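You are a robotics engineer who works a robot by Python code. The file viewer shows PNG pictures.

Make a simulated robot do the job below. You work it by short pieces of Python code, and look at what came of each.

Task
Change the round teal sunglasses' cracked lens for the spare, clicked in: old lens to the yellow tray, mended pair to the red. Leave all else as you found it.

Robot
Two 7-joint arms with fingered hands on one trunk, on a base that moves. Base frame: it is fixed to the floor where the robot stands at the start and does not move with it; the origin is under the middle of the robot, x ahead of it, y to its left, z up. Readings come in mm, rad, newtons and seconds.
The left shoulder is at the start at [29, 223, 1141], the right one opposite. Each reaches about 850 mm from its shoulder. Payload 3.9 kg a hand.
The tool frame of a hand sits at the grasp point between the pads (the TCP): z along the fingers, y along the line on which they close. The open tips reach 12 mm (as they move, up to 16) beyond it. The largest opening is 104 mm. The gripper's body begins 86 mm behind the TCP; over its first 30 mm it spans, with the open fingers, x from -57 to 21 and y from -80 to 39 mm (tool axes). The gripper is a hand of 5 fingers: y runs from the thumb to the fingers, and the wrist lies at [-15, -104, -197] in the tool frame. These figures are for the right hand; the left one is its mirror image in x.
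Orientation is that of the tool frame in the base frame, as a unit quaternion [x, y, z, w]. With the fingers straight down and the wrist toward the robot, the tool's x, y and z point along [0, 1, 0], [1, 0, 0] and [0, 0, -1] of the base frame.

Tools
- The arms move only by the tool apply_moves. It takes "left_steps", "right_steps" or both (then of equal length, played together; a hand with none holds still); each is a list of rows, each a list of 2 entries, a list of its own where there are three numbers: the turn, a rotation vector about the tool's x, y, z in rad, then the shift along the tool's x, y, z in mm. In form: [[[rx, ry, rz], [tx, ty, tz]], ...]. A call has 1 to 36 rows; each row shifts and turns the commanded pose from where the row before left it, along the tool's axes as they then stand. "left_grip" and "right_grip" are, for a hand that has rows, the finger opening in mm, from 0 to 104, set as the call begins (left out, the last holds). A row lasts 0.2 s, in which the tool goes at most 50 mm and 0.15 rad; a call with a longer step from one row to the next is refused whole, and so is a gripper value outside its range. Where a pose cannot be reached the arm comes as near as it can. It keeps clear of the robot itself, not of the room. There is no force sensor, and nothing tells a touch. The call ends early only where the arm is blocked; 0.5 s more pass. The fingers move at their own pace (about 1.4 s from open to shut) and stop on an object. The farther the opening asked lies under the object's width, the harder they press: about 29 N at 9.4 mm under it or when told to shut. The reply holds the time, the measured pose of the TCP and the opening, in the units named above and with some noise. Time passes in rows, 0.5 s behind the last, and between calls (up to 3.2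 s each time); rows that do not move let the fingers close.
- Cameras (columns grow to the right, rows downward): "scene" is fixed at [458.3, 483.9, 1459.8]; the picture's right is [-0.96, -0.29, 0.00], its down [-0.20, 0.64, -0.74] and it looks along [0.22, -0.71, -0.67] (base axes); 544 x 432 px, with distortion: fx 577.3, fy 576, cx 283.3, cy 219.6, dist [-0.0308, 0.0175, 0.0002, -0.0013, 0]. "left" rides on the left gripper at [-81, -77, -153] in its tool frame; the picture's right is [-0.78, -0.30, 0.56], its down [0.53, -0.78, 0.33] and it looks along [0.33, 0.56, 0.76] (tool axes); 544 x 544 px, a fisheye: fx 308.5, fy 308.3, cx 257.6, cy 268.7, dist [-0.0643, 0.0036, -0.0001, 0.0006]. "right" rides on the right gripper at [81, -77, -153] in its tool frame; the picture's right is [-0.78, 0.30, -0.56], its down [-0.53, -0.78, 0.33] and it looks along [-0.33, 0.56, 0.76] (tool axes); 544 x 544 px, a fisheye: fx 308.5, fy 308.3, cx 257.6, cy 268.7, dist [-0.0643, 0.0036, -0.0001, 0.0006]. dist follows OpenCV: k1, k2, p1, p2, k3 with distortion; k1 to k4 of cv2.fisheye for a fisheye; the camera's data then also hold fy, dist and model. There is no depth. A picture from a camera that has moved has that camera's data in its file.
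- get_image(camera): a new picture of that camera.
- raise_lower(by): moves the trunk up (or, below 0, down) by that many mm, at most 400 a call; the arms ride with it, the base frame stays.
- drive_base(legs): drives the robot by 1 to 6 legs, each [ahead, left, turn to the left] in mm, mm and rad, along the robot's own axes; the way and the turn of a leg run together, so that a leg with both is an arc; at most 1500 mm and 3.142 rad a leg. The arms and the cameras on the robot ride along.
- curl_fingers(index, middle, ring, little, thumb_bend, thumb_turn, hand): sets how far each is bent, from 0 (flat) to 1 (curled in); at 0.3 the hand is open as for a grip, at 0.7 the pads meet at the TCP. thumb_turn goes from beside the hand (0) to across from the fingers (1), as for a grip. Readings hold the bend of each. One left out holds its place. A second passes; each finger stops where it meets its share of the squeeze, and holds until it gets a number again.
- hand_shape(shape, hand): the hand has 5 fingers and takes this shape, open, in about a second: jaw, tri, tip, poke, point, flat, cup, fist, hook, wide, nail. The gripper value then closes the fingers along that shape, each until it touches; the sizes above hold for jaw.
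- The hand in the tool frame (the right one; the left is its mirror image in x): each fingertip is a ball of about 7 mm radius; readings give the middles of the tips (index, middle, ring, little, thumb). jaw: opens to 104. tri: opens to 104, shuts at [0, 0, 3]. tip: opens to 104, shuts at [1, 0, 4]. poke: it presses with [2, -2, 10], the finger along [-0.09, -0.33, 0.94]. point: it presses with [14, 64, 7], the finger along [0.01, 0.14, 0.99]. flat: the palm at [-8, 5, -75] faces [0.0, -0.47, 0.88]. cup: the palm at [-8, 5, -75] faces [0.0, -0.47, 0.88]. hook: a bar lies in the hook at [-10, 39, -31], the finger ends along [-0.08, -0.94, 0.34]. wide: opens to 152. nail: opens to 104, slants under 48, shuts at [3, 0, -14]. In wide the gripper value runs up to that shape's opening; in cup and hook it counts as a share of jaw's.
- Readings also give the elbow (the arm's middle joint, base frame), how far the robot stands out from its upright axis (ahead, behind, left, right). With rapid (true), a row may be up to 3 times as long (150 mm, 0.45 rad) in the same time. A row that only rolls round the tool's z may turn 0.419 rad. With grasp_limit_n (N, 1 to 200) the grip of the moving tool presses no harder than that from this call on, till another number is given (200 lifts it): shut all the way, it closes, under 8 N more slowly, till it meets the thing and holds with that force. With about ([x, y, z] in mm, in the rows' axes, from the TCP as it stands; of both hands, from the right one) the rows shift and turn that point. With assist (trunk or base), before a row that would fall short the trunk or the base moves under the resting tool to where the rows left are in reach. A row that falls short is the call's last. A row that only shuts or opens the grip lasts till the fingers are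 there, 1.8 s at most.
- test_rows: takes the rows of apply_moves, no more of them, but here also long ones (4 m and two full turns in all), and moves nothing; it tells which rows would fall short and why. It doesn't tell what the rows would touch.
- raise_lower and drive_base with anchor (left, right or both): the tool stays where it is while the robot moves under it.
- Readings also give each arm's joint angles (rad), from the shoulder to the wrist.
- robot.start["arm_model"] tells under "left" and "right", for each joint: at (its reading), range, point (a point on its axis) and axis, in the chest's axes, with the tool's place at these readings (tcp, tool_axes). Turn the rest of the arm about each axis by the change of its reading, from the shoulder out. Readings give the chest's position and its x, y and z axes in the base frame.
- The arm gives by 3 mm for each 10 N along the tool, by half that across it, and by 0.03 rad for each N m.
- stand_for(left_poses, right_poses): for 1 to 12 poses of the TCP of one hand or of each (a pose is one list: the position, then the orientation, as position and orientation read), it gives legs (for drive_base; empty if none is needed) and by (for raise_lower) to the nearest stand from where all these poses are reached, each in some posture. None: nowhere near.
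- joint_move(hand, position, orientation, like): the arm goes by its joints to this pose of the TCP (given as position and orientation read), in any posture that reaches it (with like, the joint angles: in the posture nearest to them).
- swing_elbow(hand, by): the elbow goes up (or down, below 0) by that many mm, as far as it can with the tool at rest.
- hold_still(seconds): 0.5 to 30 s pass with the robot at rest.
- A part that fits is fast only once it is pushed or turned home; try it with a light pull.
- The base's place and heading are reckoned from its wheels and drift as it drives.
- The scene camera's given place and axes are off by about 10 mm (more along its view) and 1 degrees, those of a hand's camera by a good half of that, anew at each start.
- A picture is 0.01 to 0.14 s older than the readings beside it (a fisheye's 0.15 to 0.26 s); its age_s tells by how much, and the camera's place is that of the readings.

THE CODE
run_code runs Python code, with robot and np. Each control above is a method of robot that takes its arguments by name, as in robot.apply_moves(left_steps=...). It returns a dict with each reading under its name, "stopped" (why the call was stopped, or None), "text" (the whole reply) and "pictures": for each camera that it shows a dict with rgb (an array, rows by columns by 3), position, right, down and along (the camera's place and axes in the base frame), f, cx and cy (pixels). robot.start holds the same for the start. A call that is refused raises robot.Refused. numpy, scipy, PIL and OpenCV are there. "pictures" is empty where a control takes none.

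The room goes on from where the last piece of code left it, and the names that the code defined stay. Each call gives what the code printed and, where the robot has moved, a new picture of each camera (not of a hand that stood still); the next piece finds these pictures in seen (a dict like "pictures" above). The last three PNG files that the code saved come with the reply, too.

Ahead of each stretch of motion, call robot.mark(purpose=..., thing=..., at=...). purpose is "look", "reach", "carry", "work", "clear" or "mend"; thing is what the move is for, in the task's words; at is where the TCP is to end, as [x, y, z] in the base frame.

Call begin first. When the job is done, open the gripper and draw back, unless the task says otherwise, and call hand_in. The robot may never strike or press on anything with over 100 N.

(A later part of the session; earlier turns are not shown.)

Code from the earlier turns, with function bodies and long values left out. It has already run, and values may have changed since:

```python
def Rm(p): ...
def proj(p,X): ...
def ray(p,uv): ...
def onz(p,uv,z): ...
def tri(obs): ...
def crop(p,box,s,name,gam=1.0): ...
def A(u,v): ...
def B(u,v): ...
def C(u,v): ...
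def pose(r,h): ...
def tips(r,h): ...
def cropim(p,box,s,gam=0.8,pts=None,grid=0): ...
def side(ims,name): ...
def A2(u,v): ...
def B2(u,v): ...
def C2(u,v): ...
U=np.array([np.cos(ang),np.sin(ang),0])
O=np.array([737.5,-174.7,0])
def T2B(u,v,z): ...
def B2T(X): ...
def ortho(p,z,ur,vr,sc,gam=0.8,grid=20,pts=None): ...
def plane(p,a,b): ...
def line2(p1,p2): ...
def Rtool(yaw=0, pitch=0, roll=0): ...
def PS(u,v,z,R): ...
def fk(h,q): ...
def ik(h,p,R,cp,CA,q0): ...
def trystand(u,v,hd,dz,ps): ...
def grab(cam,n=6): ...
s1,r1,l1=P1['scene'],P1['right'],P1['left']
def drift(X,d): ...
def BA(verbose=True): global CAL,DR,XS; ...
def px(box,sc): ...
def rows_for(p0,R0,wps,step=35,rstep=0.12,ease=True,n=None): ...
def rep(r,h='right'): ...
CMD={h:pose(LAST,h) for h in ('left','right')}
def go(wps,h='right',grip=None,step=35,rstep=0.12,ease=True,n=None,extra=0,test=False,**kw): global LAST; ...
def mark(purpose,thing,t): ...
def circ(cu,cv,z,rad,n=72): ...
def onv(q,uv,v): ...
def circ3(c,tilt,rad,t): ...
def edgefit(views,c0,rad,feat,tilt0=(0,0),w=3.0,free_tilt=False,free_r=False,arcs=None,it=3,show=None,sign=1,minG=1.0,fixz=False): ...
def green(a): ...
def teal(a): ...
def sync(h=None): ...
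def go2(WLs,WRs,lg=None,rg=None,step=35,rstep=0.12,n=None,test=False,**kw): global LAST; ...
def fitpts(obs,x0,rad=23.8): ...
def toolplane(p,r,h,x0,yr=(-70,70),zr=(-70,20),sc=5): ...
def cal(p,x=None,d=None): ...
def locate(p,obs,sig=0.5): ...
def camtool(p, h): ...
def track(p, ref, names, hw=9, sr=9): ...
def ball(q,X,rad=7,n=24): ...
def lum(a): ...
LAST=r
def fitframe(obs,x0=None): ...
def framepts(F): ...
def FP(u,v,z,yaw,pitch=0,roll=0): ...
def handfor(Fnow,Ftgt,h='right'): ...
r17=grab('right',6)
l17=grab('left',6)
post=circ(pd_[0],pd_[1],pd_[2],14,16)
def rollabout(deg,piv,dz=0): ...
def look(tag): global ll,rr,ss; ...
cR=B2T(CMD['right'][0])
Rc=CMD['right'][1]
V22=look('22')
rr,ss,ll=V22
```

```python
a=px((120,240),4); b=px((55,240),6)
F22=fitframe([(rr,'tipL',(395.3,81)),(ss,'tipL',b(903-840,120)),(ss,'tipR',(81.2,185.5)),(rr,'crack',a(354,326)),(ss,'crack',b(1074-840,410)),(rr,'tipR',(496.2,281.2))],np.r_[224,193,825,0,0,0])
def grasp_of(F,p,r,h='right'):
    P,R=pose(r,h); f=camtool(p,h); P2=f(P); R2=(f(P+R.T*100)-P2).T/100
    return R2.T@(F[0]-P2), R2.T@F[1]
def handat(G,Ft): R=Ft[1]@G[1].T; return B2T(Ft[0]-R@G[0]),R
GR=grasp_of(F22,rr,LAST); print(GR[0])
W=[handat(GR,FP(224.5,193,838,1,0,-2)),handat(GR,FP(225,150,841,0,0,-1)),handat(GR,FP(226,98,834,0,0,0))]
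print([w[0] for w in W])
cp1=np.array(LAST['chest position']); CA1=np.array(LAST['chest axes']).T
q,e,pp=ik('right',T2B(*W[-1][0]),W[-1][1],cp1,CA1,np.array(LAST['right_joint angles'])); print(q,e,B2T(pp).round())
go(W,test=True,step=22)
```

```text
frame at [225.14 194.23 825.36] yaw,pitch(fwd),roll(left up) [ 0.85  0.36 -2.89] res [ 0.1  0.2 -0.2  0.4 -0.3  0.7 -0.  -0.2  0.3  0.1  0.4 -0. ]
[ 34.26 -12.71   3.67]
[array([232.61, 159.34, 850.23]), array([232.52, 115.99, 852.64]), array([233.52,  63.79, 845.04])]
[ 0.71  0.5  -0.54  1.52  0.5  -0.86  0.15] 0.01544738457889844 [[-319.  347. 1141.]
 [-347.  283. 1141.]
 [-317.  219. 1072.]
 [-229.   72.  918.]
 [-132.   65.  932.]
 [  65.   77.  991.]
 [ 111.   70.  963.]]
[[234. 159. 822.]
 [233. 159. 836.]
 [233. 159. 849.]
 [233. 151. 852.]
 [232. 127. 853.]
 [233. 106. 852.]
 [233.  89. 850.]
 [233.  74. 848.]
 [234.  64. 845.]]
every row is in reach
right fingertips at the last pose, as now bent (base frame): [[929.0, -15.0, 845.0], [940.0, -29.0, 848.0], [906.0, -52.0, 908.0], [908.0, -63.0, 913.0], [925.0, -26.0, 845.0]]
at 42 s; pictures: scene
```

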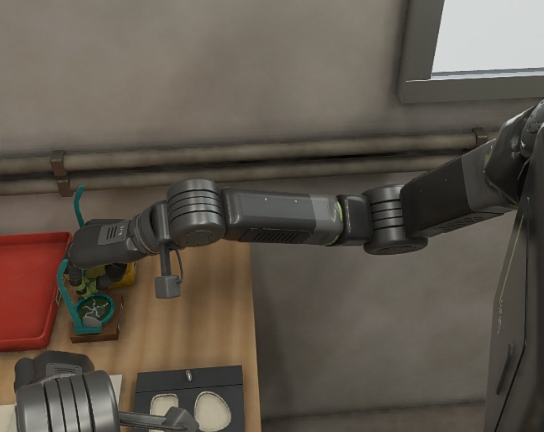

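```python
mark('carry','round teal sunglasses',W[-1][0])
r=go(W,step=22)
r23=grab('right',6); s23=grab('scene',6); l23=grab('left',6); l23['fix']=l17['fix']; R23=LAST
o=track(r23,r17,['sheet1','sheet2','pegG','blockc_low','blockc','glassc','knob']); print(list(o)); locate(r23,o)
P,R=pose(R23,'right'); f=camtool(r23,'right'); Fg=(f(P+R@GR[0]),R@GR[1]); print('pred',B2T(Fg[0]))
cropim(r23,(0,180,365,460),3.4,gam=.55,grid=10,pts=proj(cal(r23),np.r_[framepts(Fg),post,list(XS.values())])).save('a.png')
side([cropim(s23,(60,130,160,300),6,gam=.55,grid=10,pts=proj(cal(s23),framepts(Fg))),cropim(l23,(180,40,290,170),6,gam=.55,grid=10,pts=proj(cal(l23),framepts(Fg)))],'b.png')
side([cropim(r23,(375,60,415,100),8,grid=10),cropim(r23,(475,262,515,302),8,grid=10)],'c.png')
```

```text
stopped None | t 44.7 right T [231.9   63.59 847.4 ] yaw -3.0 z [0.354, -0.117, -0.928] open 1.6 elbow [-228.   70.  916.] q [0.698, 0.506, -0.527, 1.56, 0.492, -0.885, 0.159]
  tips [[7.5, 4.3, 3.2], [-8.8, 9.6, 3.5], [-24.6, -5.4, -65.0], [-36.8, -4.6, -69.8], [-1.0, -3.6, 1.2]] bend [0.71, 0.67, 1.0, 1.0, 0.71, 1.0]
  err [-1.62 -0.21  2.36] rot [-0.23  0.01 -0.01]
['sheet2', 'glassc']
fix [-0.19 -0.02 -0.04] [ 0.07 -0.43 -0.06] rms 0.41
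pred [225.04  98.2  836.84]
at 45 s; pictures: scene, right, a.png, b.png, c.png
```

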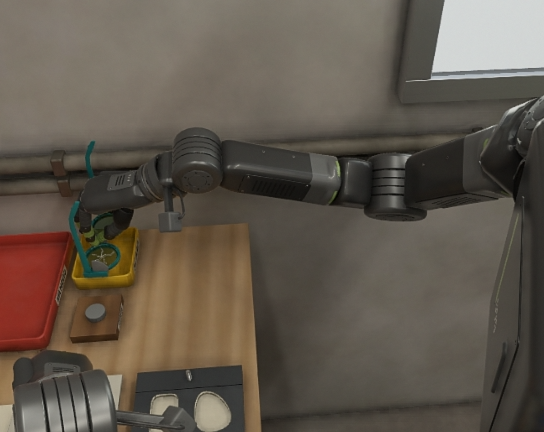

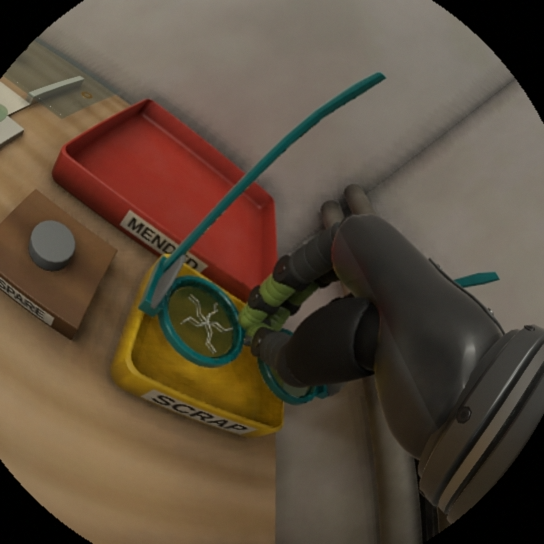

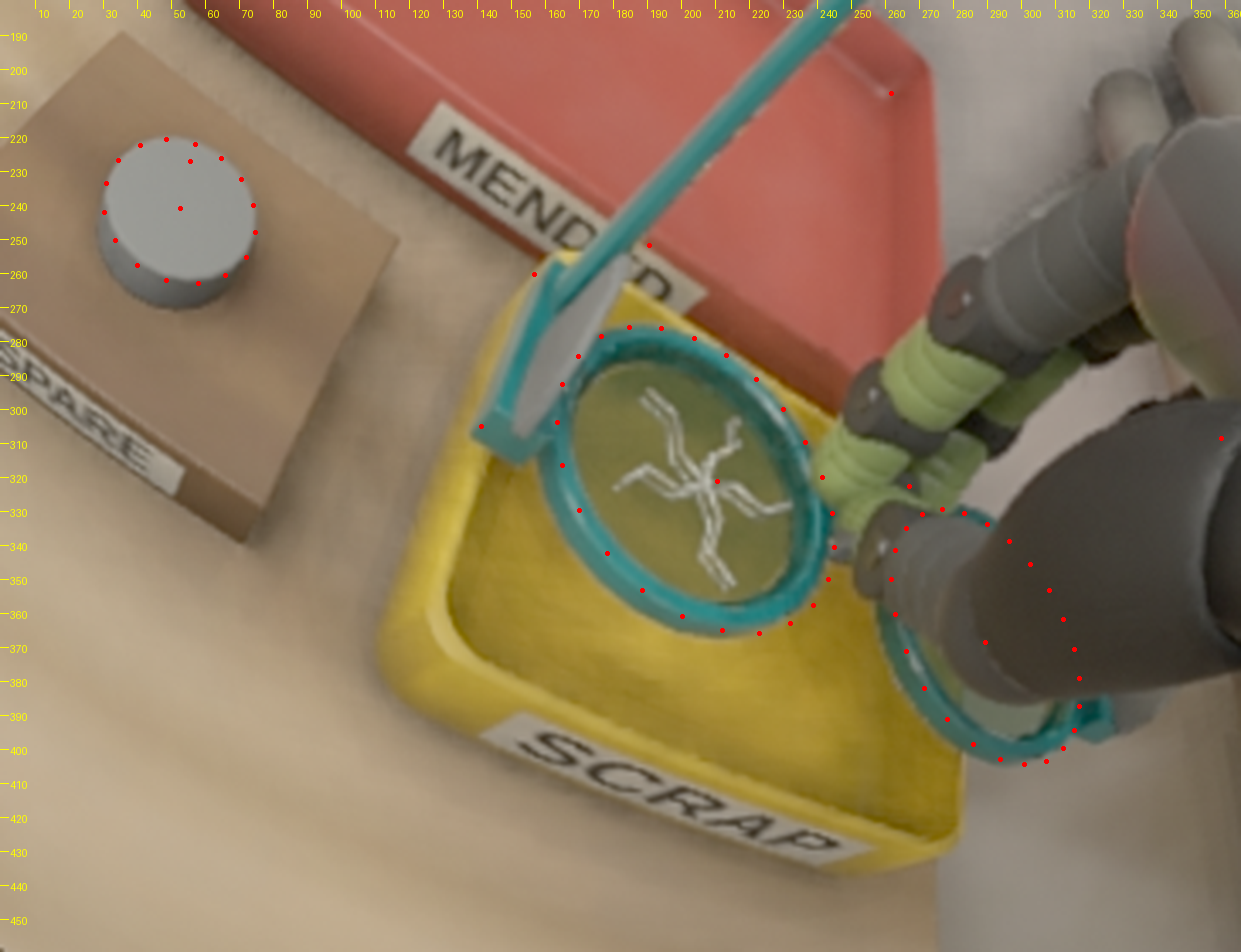

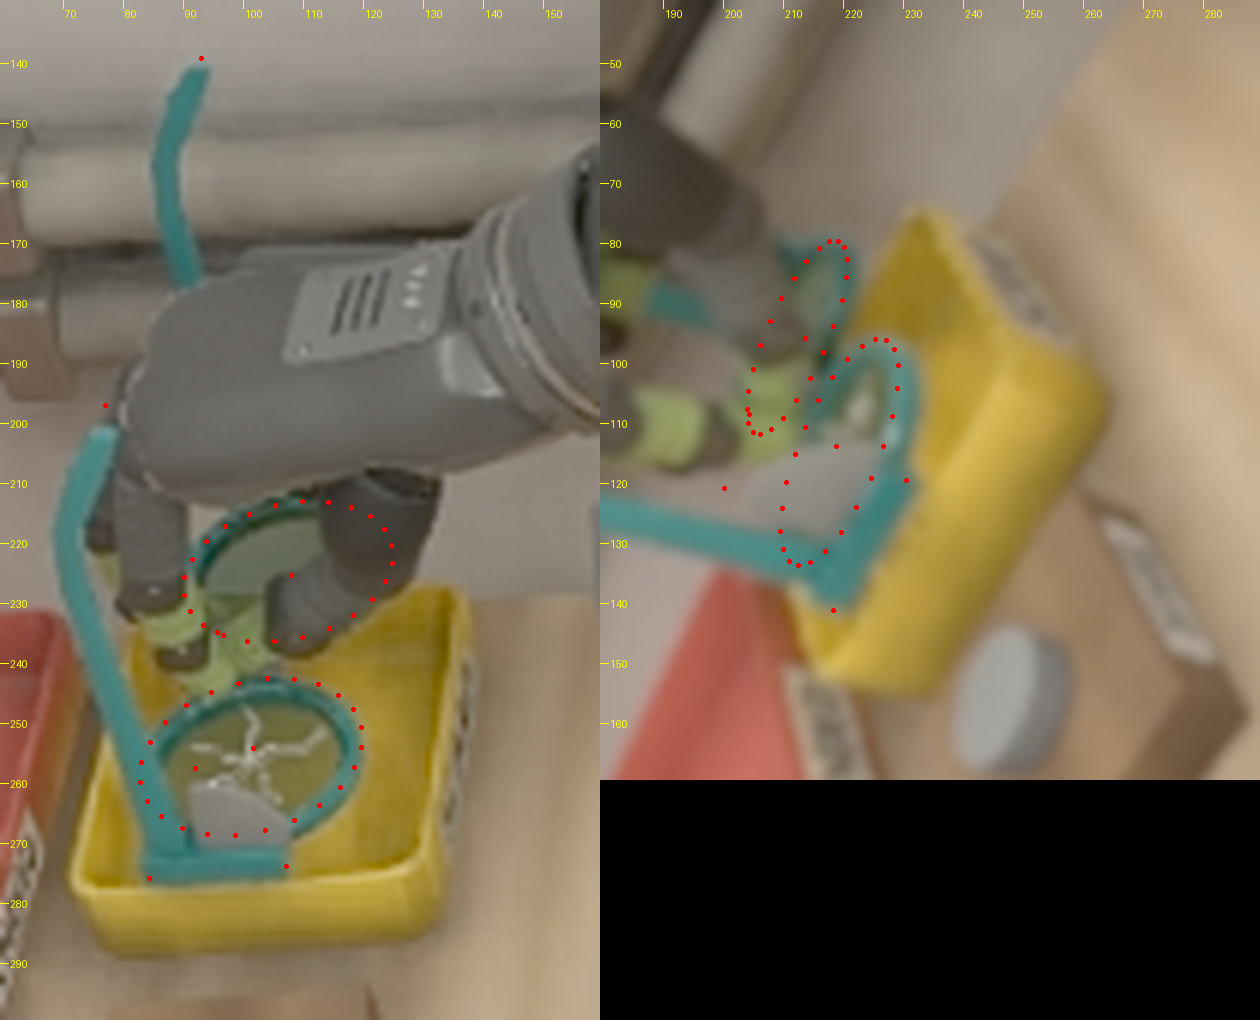

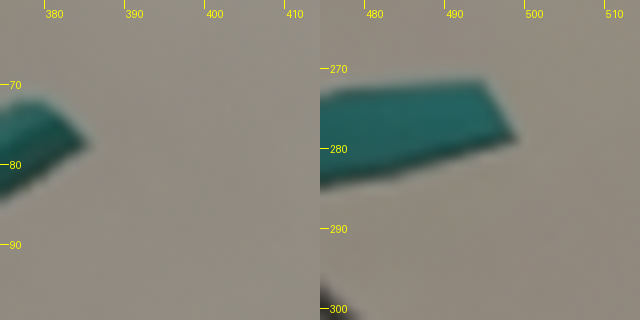

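```python
a=px((0,180),3.4); b=px((60,130),6)
locate(r23,dict(ped=a(180,208),redin=a(886,95),sheet2=(23.5,129.5),glassc=(62.5,118)))
F23=fitframe([(r23,'tipL',(382,74.5)),(s23,'tipL',b(104,432)),(s23,'tipR',b(198,72)),(r23,'crack',a(703,484)),(s23,'crack',b(250,758)),(r23,'tipR',(496.8,275.2))],np.r_[224,98,835,0,0,0])
def line3(obs):
    pl=[plane(p,u1,u2) for p,u1,u2 in obs]
    return [B2T(np.linalg.solve(np.array([pl[0][0],pl[1][0],U]),[pl[0][1],pl[1][1],u+O@U])) for u in (200,250)]
print('left wall top',line3([(r23,a(438,585),a(466,460)),(s23,b(100,889),b(390,872))]))
print('right wall top',line3([(r23,a(962,770),a(960,820)),(s1,A2(345,362),A2(530,350))]))
```

```text
fix [-0.29 -0.26 -0.07] [ 0.05 -0.05 -0.9 ] rms 0.52
frame at [225.49  98.76 834.4 ] yaw,pitch(fwd),roll(left up) [-0.13 -0.02 -2.01] res [-0.1  0.2  0.   0.1 -0.  -0.6 -0.2 -0.3  0.6 -0.1  0.1 -0. ]
left wall top [array([200.  , 132.18, 829.33]), array([250.  , 139.74, 838.37])]
right wall top [array([200.  , -21.3 , 785.63]), array([ 250.  , -222.67,  602.03])]
at 45 s; pictures: none, as the robot has not moved
```

```python
W=[handfor(F23,FP(226,98,827.3,0,0,-0.3))]
mark('carry','round teal sunglasses',W[-1][0])
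r=go(W,n=3)
r24=grab('right',6); s24=grab('scene',6); l24=grab('left',6); l24['fix']=l17['fix']; R24=LAST
side([cropim(r24,(100,240,340,440),3.5,gam=.55,grid=10),cropim(s24,(60,190,150,300),6,gam=.55,grid=10),cropim(l24,(190,60,280,170),5,gam=.55,grid=10)],'a.png')
```

```text
stopped None | t 45.6 right T [233.28  63.   840.2 ] yaw -3.6 z [0.358, -0.091, -0.929] open 1.6 elbow [-231.   71.  916.] q [0.691, 0.504, -0.522, 1.538, 0.52, -0.859, 0.15]
  tips [[7.5, 4.3, 3.2], [-9.3, 10.0, 5.6], [-24.6, -5.4, -65.0], [-36.8, -4.6, -69.8], [-1.0, -3.6, 1.2]] bend [0.71, 0.67, 1.0, 1.0, 0.71, 1.0]
  err [-0.84  0.25  3.31] rot [-0.21 -0.24 -0.09]
at 46 s; pictures: scene, right, a.png
```

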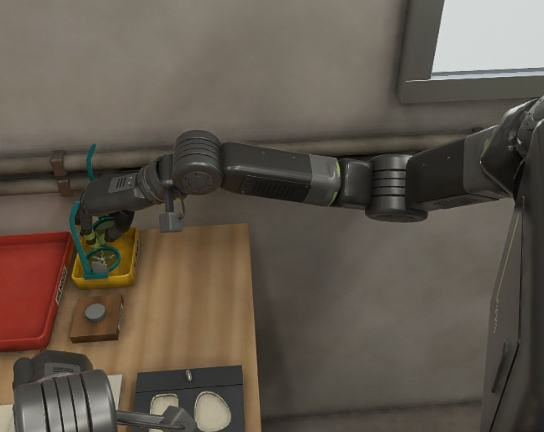

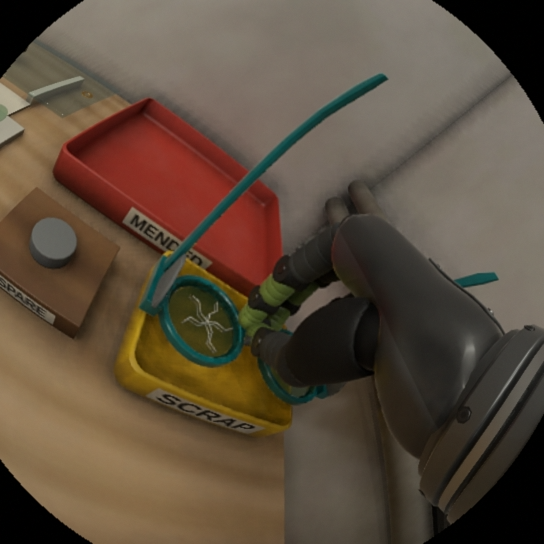

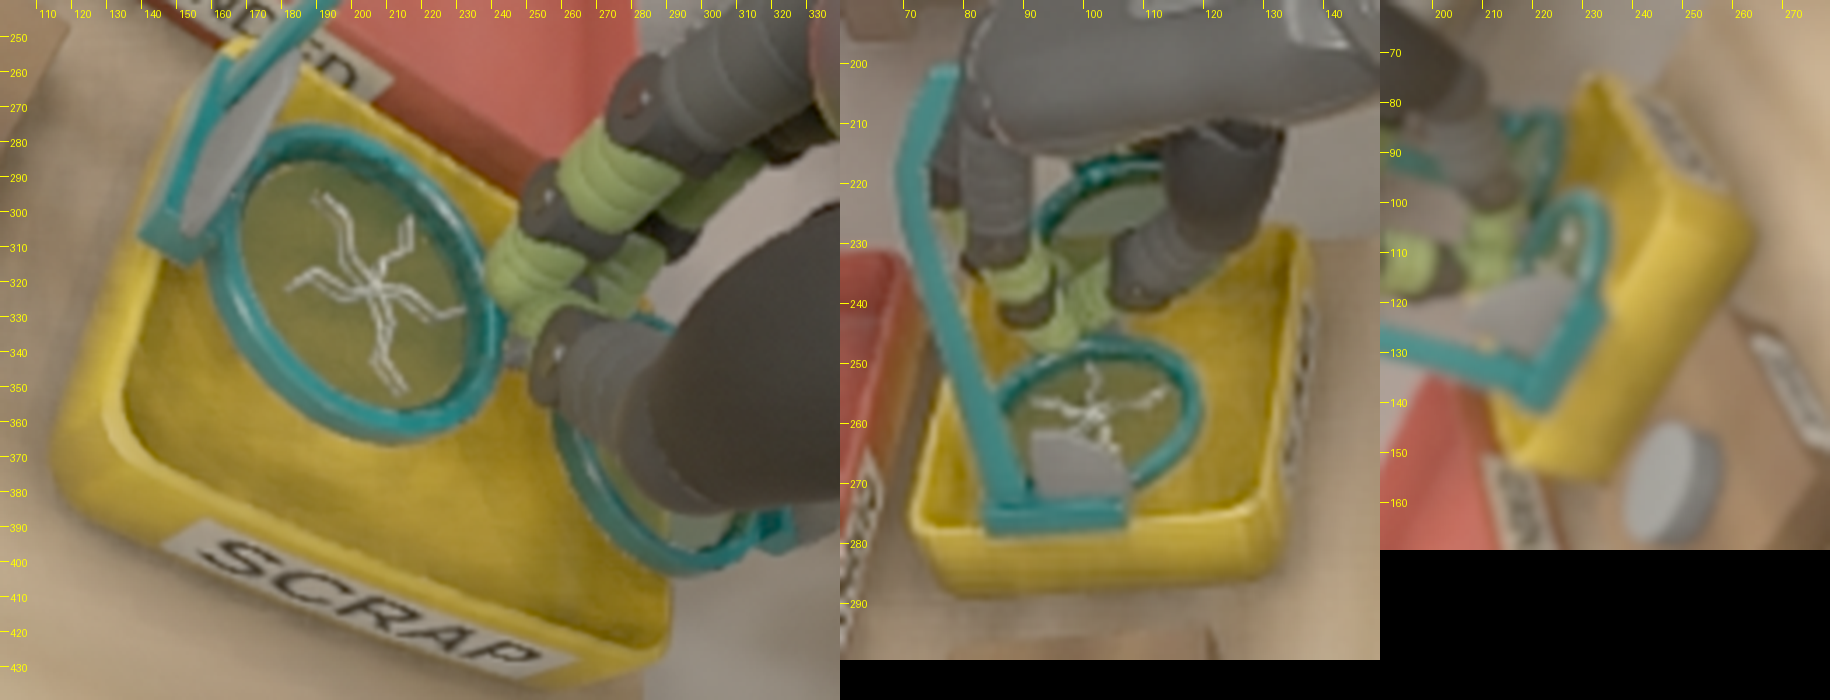

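```python
cR=B2T(CMD['right'][0]); Rc=CMD['right'][1]
RP=Rtool(np.radians(-8),np.radians(2),np.radians(1))
mark('clear','round teal sunglasses',(226,94,856))
rows,PP,RR=rows_for(*CMD['right'],[(T2B(*(cR+[-1,0,16])),Rc),(T2B(229,76,862),Rtool(np.radians(-6),np.radians(9),np.radians(-2))),(T2B(225.5,94,856),RP)],step=16,rstep=0.1)
r=robot.apply_moves(right_steps=[[[0,0,0],[0,0,0]]]*2+rows,right_grip=26); LAST=r; CMD['right']=(PP[-1],RR[-1]); rep(r)
r25=grab('right',6); s25=grab('scene',6); l25=grab('left',6); l25['fix']=l17['fix']; R25=LAST
side([cropim(r25,(100,240,340,440),3.5,gam=.55,grid=10),cropim(s25,(60,130,150,300),5,gam=.55,grid=10),cropim(l25,(190,60,280,170),5,gam=.55,grid=10)],'a.png')
```

```text
stopped None | t 48.6 right T [224.34  94.68 858.  ] yaw -8.3 z [0.035, 0.008, -0.999] open 26.6 elbow [-172.   75.  948.] q [0.894, 0.415, -0.578, 1.454, 0.606, -1.311, 0.241]
  tips [[8.9, 19.8, 4.8], [-8.9, 20.1, 3.9], [-24.9, -6.8, -55.6], [-36.1, -7.8, -61.9], [-0.5, -20.6, 2.6]] bend [0.6, 0.6, 0.95, 0.96, 0.6, 1.0]
at 49 s; pictures: scene, right, a.png
```

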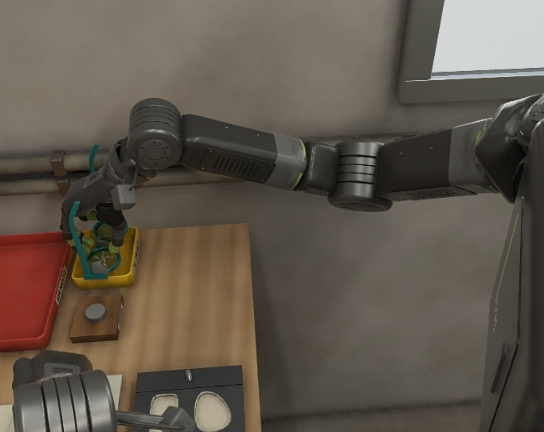

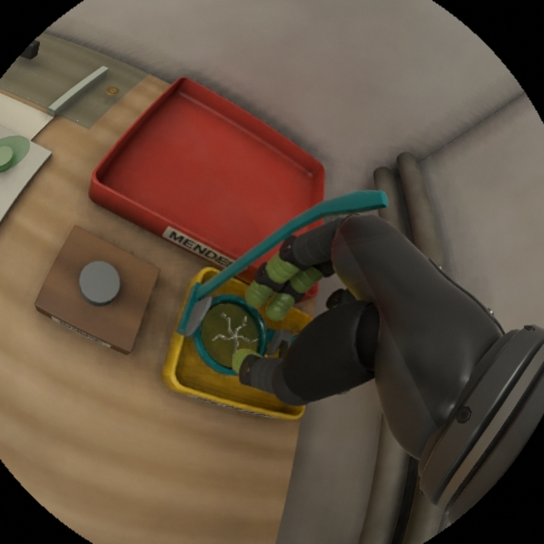

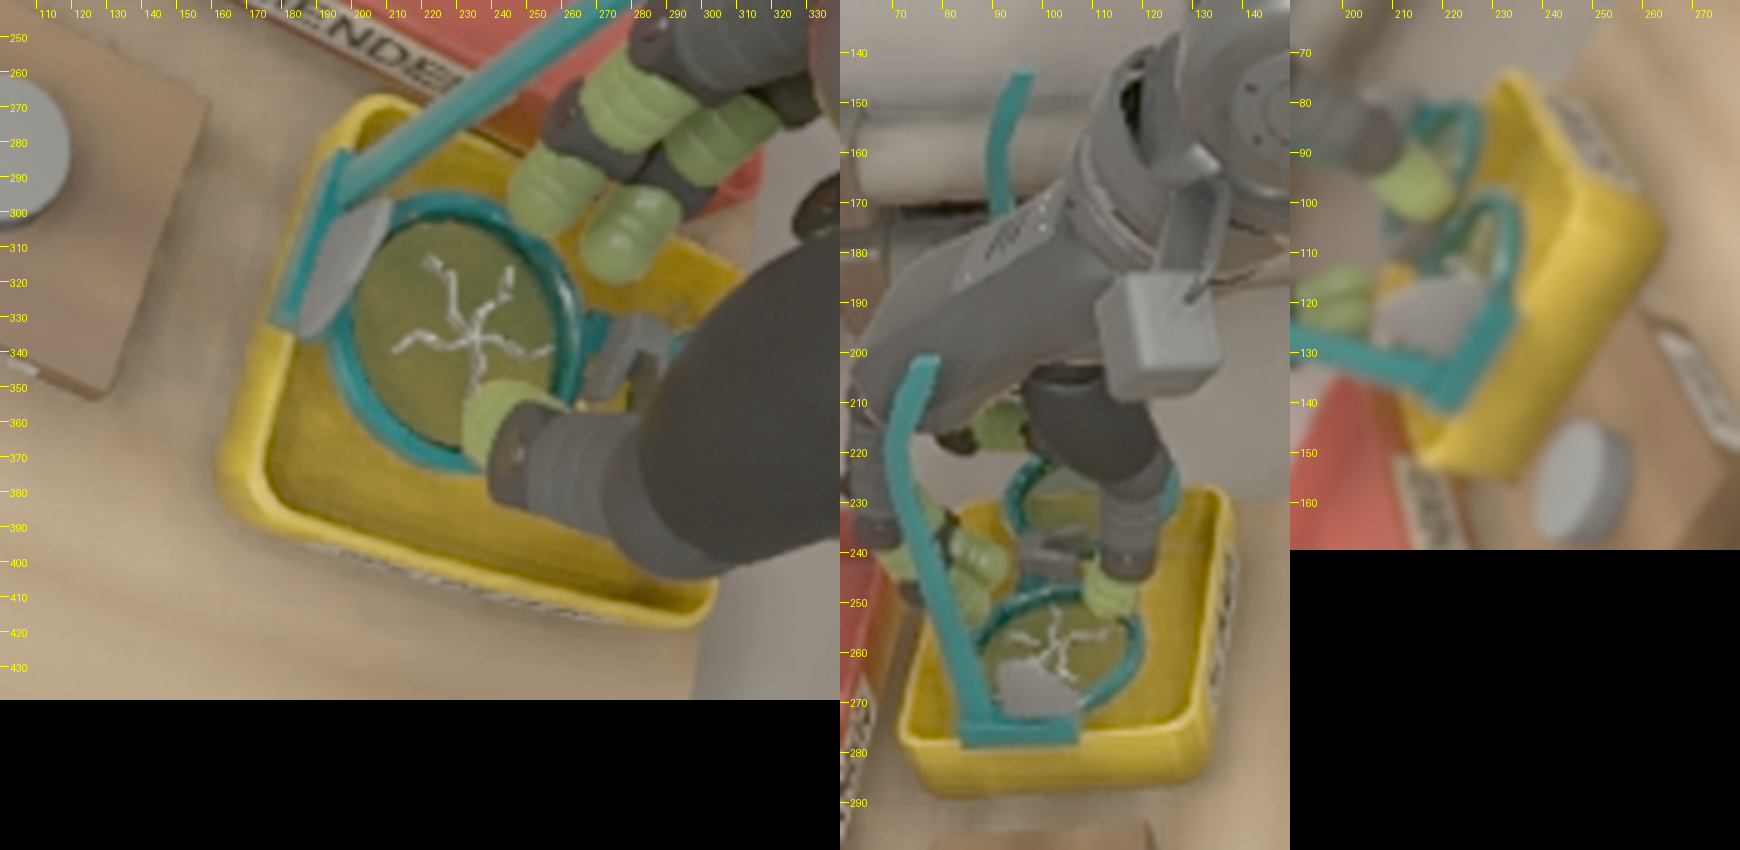

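```python
o=track(r25,r23,['sheet2','ped','glassc','knob','redin']); print(list(o)); locate(r25,o)
a=px((100,240),3.5); b=px((60,130),5)
F25=fitframe([(r25,'tipL',(384,200)),(s25,'tipL',b(927-840,358)),(s25,'tipR',b(1022-840,74)),(r25,'crack',a(474,338)),(s25,'crack',b(1056-840,645))],np.r_[224,98,827,0,0,0])
cL=B2T(F25[0]); print(cL, B2T(camtool(r25,'right')(pose(R25,'right')[0])))
mark('work','cracked lens',(cL[0],cL[1]-1,836))
r=go([((cL[0]+0.8,cL[1]-1.5,846),RP),((cL[0]+0.8,cL[1]-1.5,834.5),RP)],grip=0,grasp_limit_n=8,n=7)
def look2():
    rr=grab('right',5); ss=grab('scene',5); ll=grab('left',5); ll['fix']=l17['fix']
    side([cropim(rr,(140,240,340,440),4,gam=.55,grid=10),cropim(ss,(60,190,150,300),6,gam=.55,grid=10),cropim(ll,(190,60,280,170),5,gam=.55,grid=10)],'a.png'); return rr,ss,ll
V26=look2()
```

```text
['sheet2', 'ped', 'glassc', 'redin']
fix [-0.2  -0.55  0.3 ] [-4.12 -2.77 -0.02] rms 0.61
frame at [226.33 101.91 829.79] yaw,pitch(fwd),roll(left up) [-1.94 -0.54 -0.99] res [ 0.3 -0.1  0.2  3.2  0.   0.2  0.2  0.5 -1.   0.8]
[226.33 101.91 829.79] [226.85  97.87 857.99]
stopped None | t 50.5 right T [228.25 102.79 843.4 ] yaw -7.9 z [0.042, 0.01, -0.999] open 0.0 elbow [-172.   82.  941.] q [0.874, 0.396, -0.588, 1.431, 0.583, -1.271, 0.244]
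  tips [[8.2, 3.1, 4.7], [-9.5, 2.1, 2.9], [-24.6, -6.9, -60.4], [-36.7, -7.3, -67.3], [0.1, -4.8, 2.6]] bend [0.7, 0.71, 0.99, 1.0, 0.7, 1.0]
  err [1.12 2.38 8.9 ] rot [ 0.   -0.34  0.05]
at 51 s; pictures: scene, right, a.png
```

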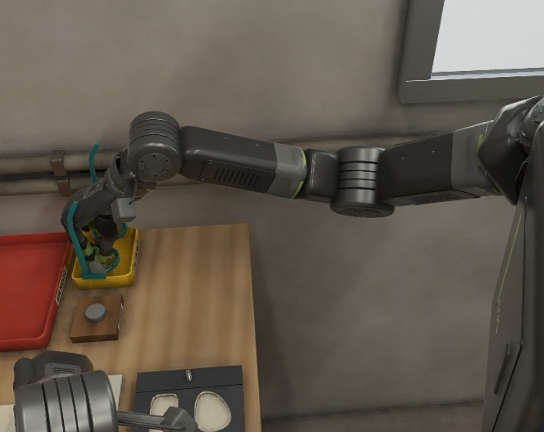

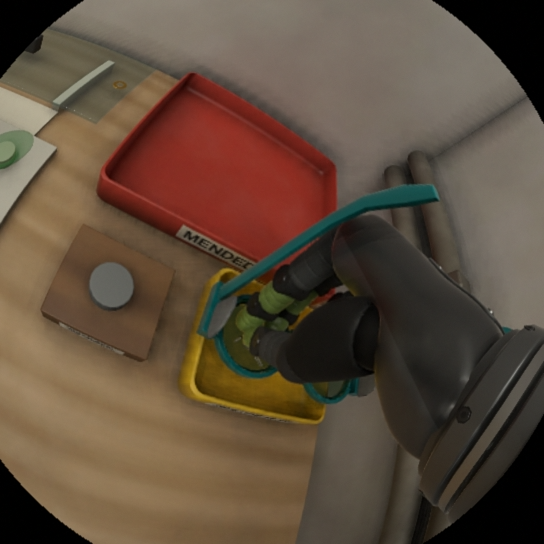

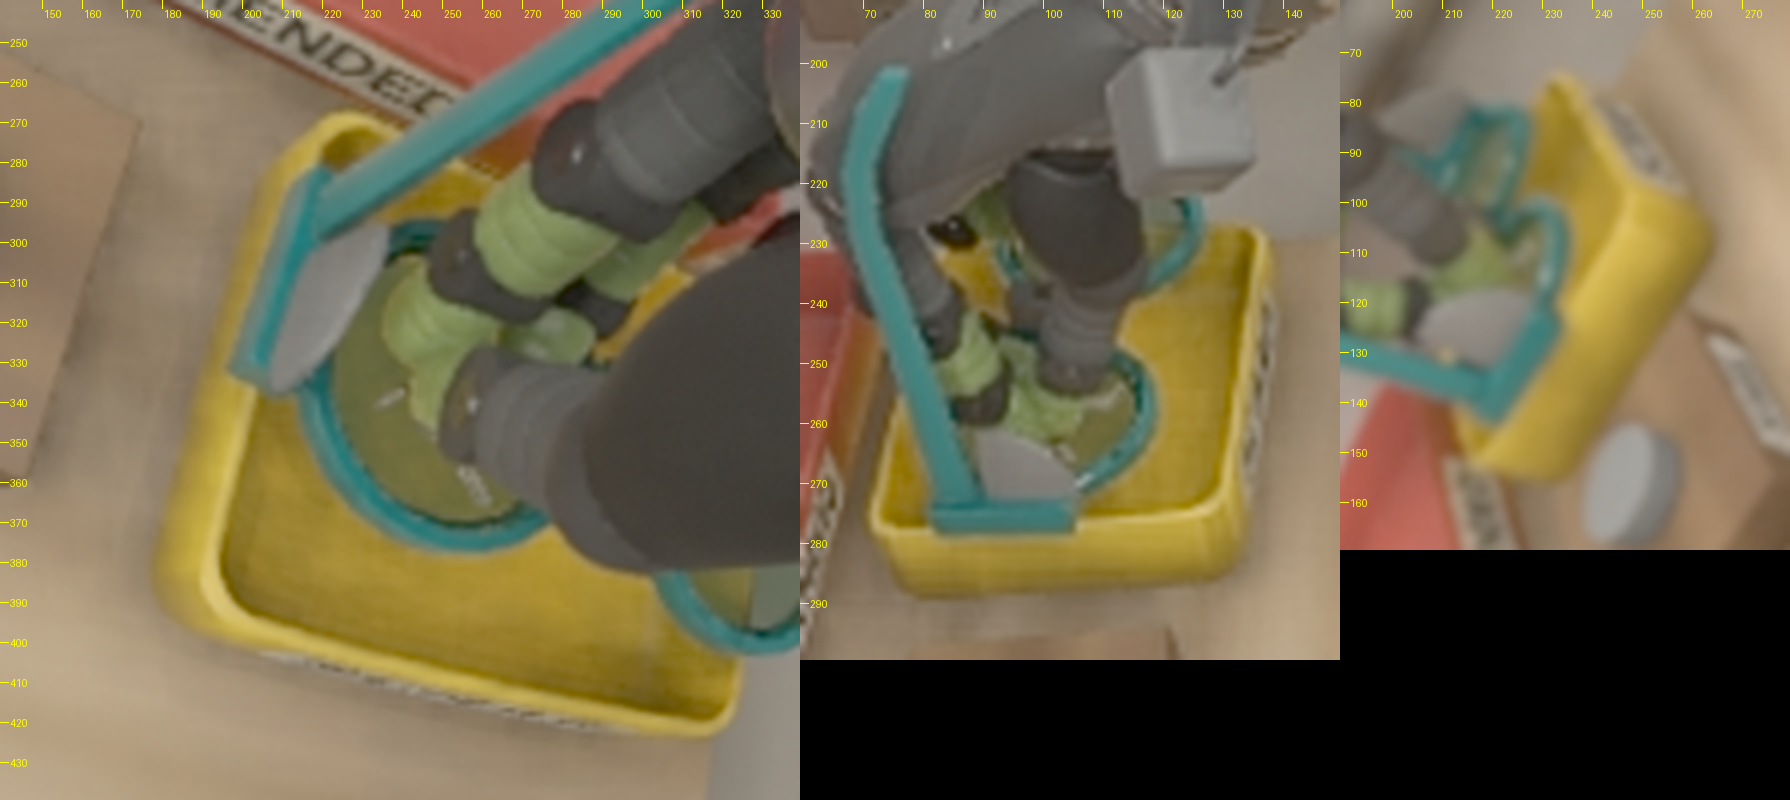

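```python
cR=B2T(CMD['right'][0])
r=go([(cR+[0.3,0.8,-4.2],RP)],n=3)
V27=look2()
```

```text
stopped None | t 51.3 right T [228.52 102.9  843.2 ] yaw -8.1 z [0.047, 0.01, -0.999] open 0.0 elbow [-168.   84.  942.] q [0.874, 0.394, -0.588, 1.429, 0.581, -1.265, 0.243]
  tips [[8.2, 3.1, 4.7], [-9.5, 2.1, 2.9], [-25.1, -5.4, -64.4], [-37.6, -6.4, -69.5], [0.1, -3.6, 1.3]] bend [0.7, 0.71, 1.0, 1.0, 0.7, 1.0]
  err [ 1.09  1.69 12.9 ] rot [ 0.12 -0.57 -0.11]
at 51 s; pictures: scene, a.png
```

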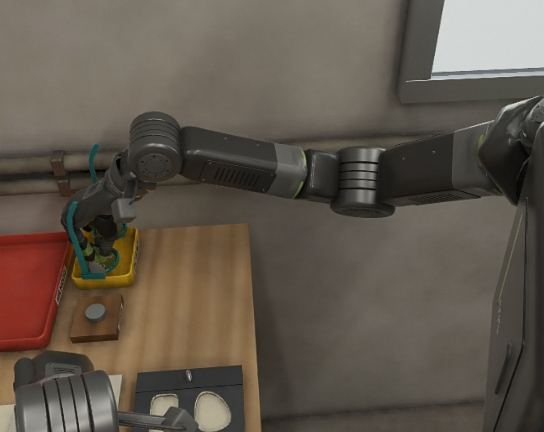

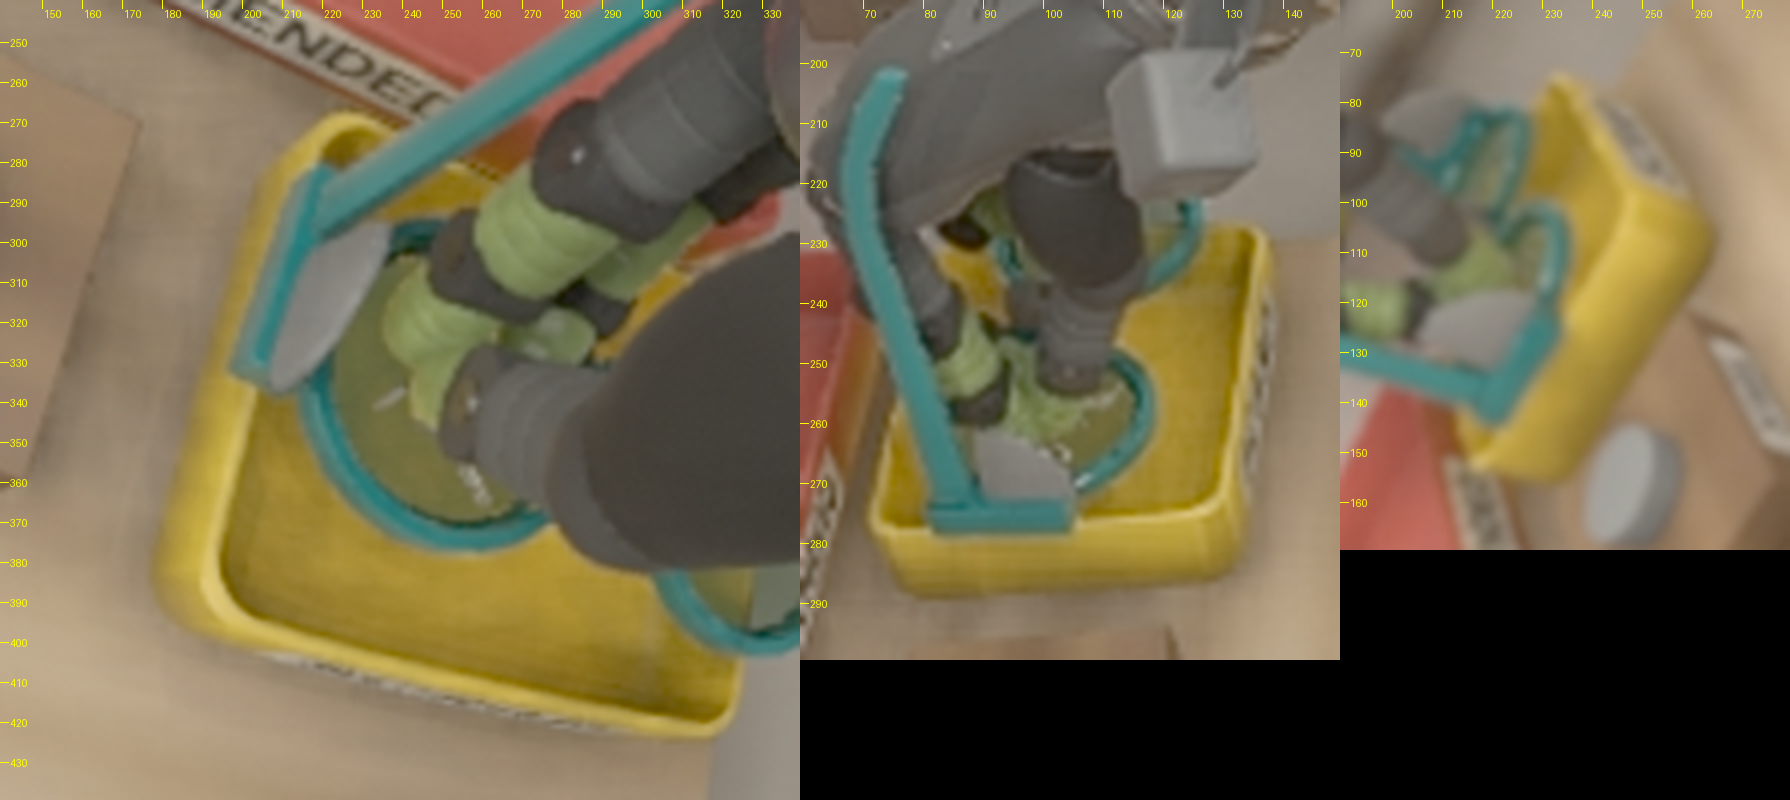

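```python
rr,ss,ll=look2()
side([cropim(ss,(0,0,544,432),2,gam=.7)],'b.png')
side([cropim(rr,(0,0,544,544),1.7,gam=.7),cropim(ll,(0,0,544,544),1.7,gam=.7)],'c.png')
print(LAST['text'][:1500])
```

```text
t: 51.3
left_position: [795.0, 274.7, 867.6]
left_orientation: [0.948, 0.232, 0.214, -0.045]
left_opening: 40.7
left_shape: tip
left_bend: [0.53, 0.93, 0.95, 0.96, 0.54, 1.0]
left_fingertips: [[0.2, 27.8, 3.8], [9.1, -3.5, -47.3], [24.6, -7.8, -55.9], [35.8, -8.8, -62.0], [-0.4, -29.3, 3.3]]
left_joint angles: [0.761, 0.536, -0.74, 1.953, 0.675, -1.292, -0.321]
left_elbow: [508.6, 551.2, 929.0]
right_position: [907.0, 9.9, 843.2]
right_orientation: [0.608, 0.794, 0.023, 0.007]
right_opening: 0.0
right_shape: tri
right_bend: [0.7, 0.71, 1.0, 1.0, 0.7, 1.0]
right_fingertips: [[8.2, 3.1, 4.7], [-9.5, 2.1, 2.9], [-25.1, -5.4, -64.4], [-37.6, -6.4, -69.5], [0.1, -3.6, 1.3]]
right_joint angles: [0.874, 0.394, -0.588, 1.429, 0.581, -1.265, 0.243]
right_elbow: [549.6, -163.9, 941.5]
right joints allow a turn about the tool's z of: [2.094, -1.396]
trunk travel left (down, up): [-258.0, 133.0]
robot x, y, heading: [285.0, 174.5, 0.007]
stands out: [670.0, 391.0, 456.0, 416.0]
chest position: [270.5, 171.9, 1142.9]
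chest axes: [[0.9979, 0.0015, -0.0643], [-0.0016, 1.0, -0.0003], [0.0643, 0.0004, 0.9979]]
at 51 s; pictures: a.png, b.png, c.png
```

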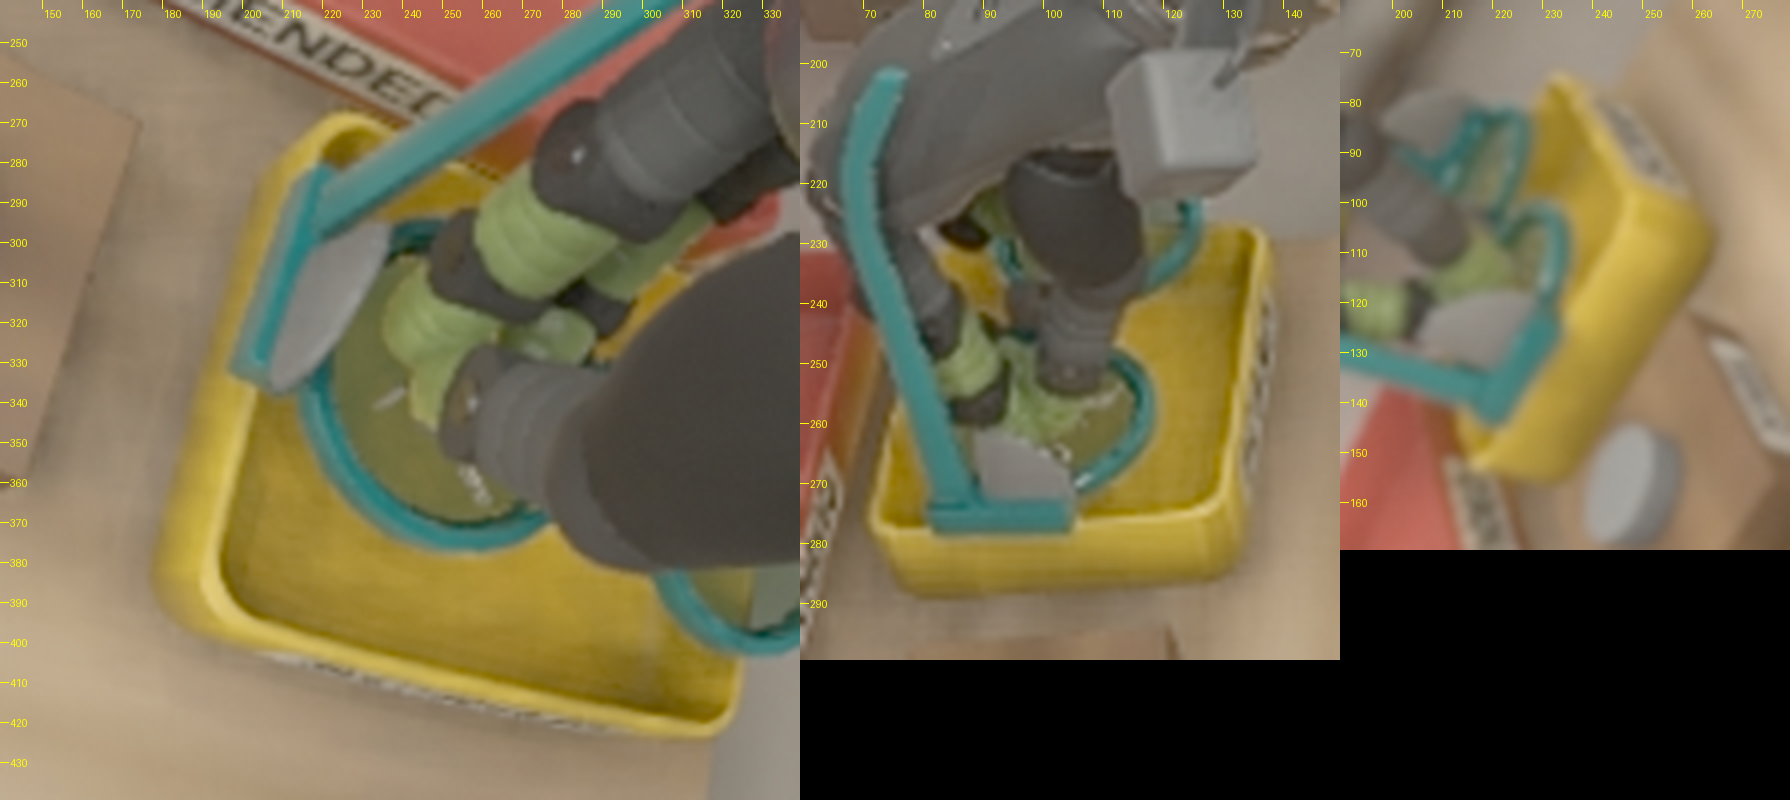

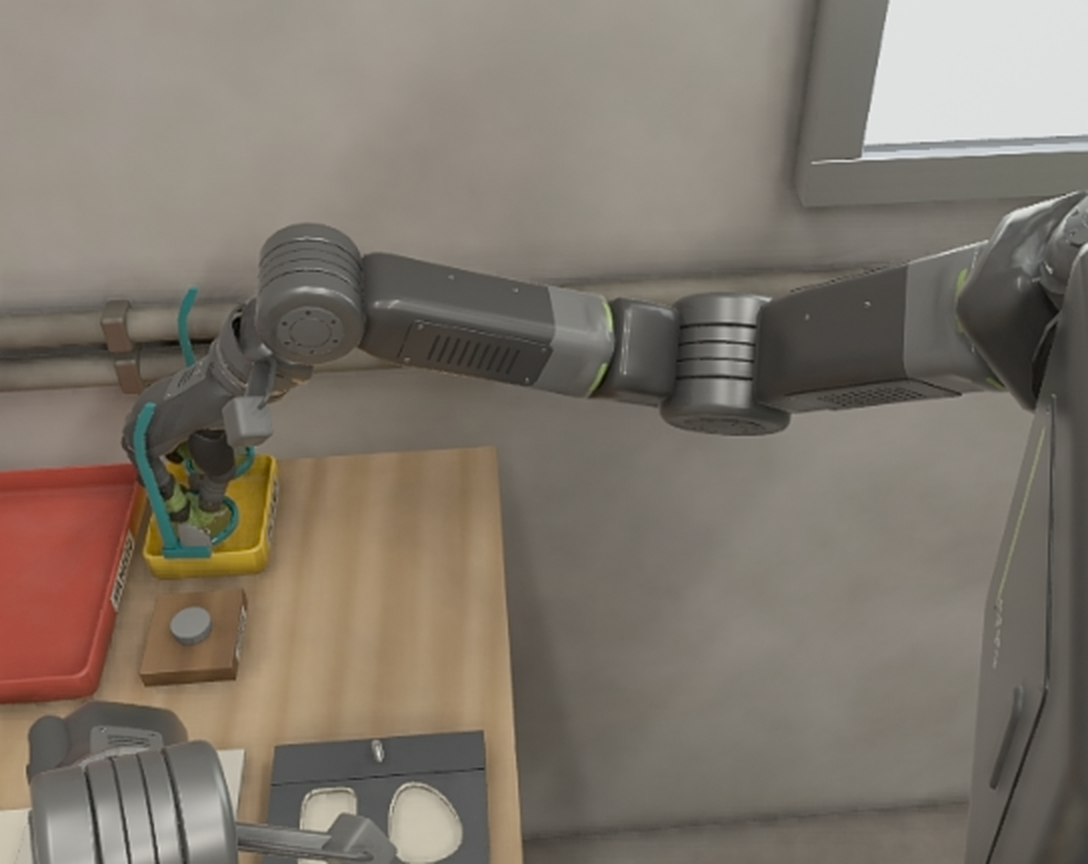

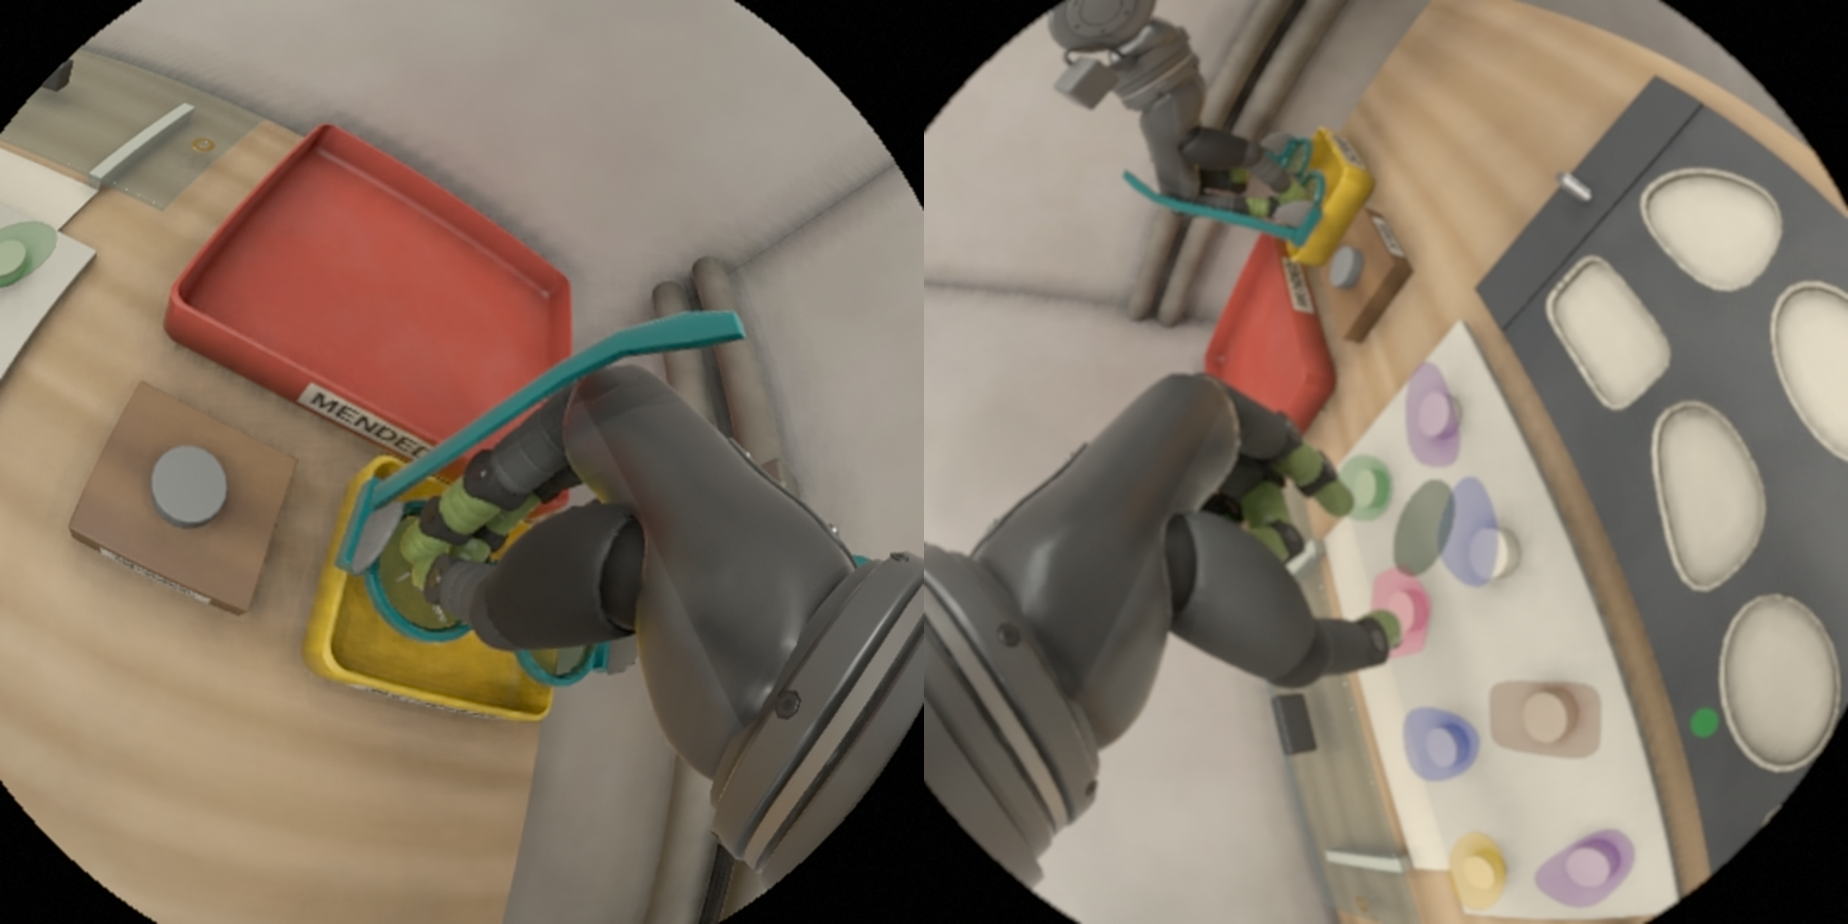

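```python
print(B2T(CMD['right'][0]))
c=B2T(CMD['right'][0])
mark('work','cracked lens',(c[0],c[1]-0.5,c[2]-3.7))
r=go([((c[0],c[1]-0.5,c[2]-3.7),RP)],n=2,extra=1)
rr,ss,ll=look2()
```

```text
[227.43 101.21 830.3 ]
stopped None | t 52.0 right T [228.42 102.94 844.2 ] yaw -7.9 z [0.054, 0.01, -0.998] open 0.0 elbow [-173.   81.  937.] q [0.871, 0.394, -0.586, 1.429, 0.579, -1.258, 0.243]
  tips [[8.2, 3.1, 4.7], [-9.0, 2.5, 3.2], [-26.1, -5.6, -66.0], [-37.6, -6.4, -69.5], [0.1, -3.6, 1.3]] bend [0.7, 0.71, 1.0, 1.0, 0.7, 1.0]
  err [ 1.    2.23 17.6 ] rot [ 0.25 -0.96  0.14]
at 52 s; pictures: scene, a.png
```

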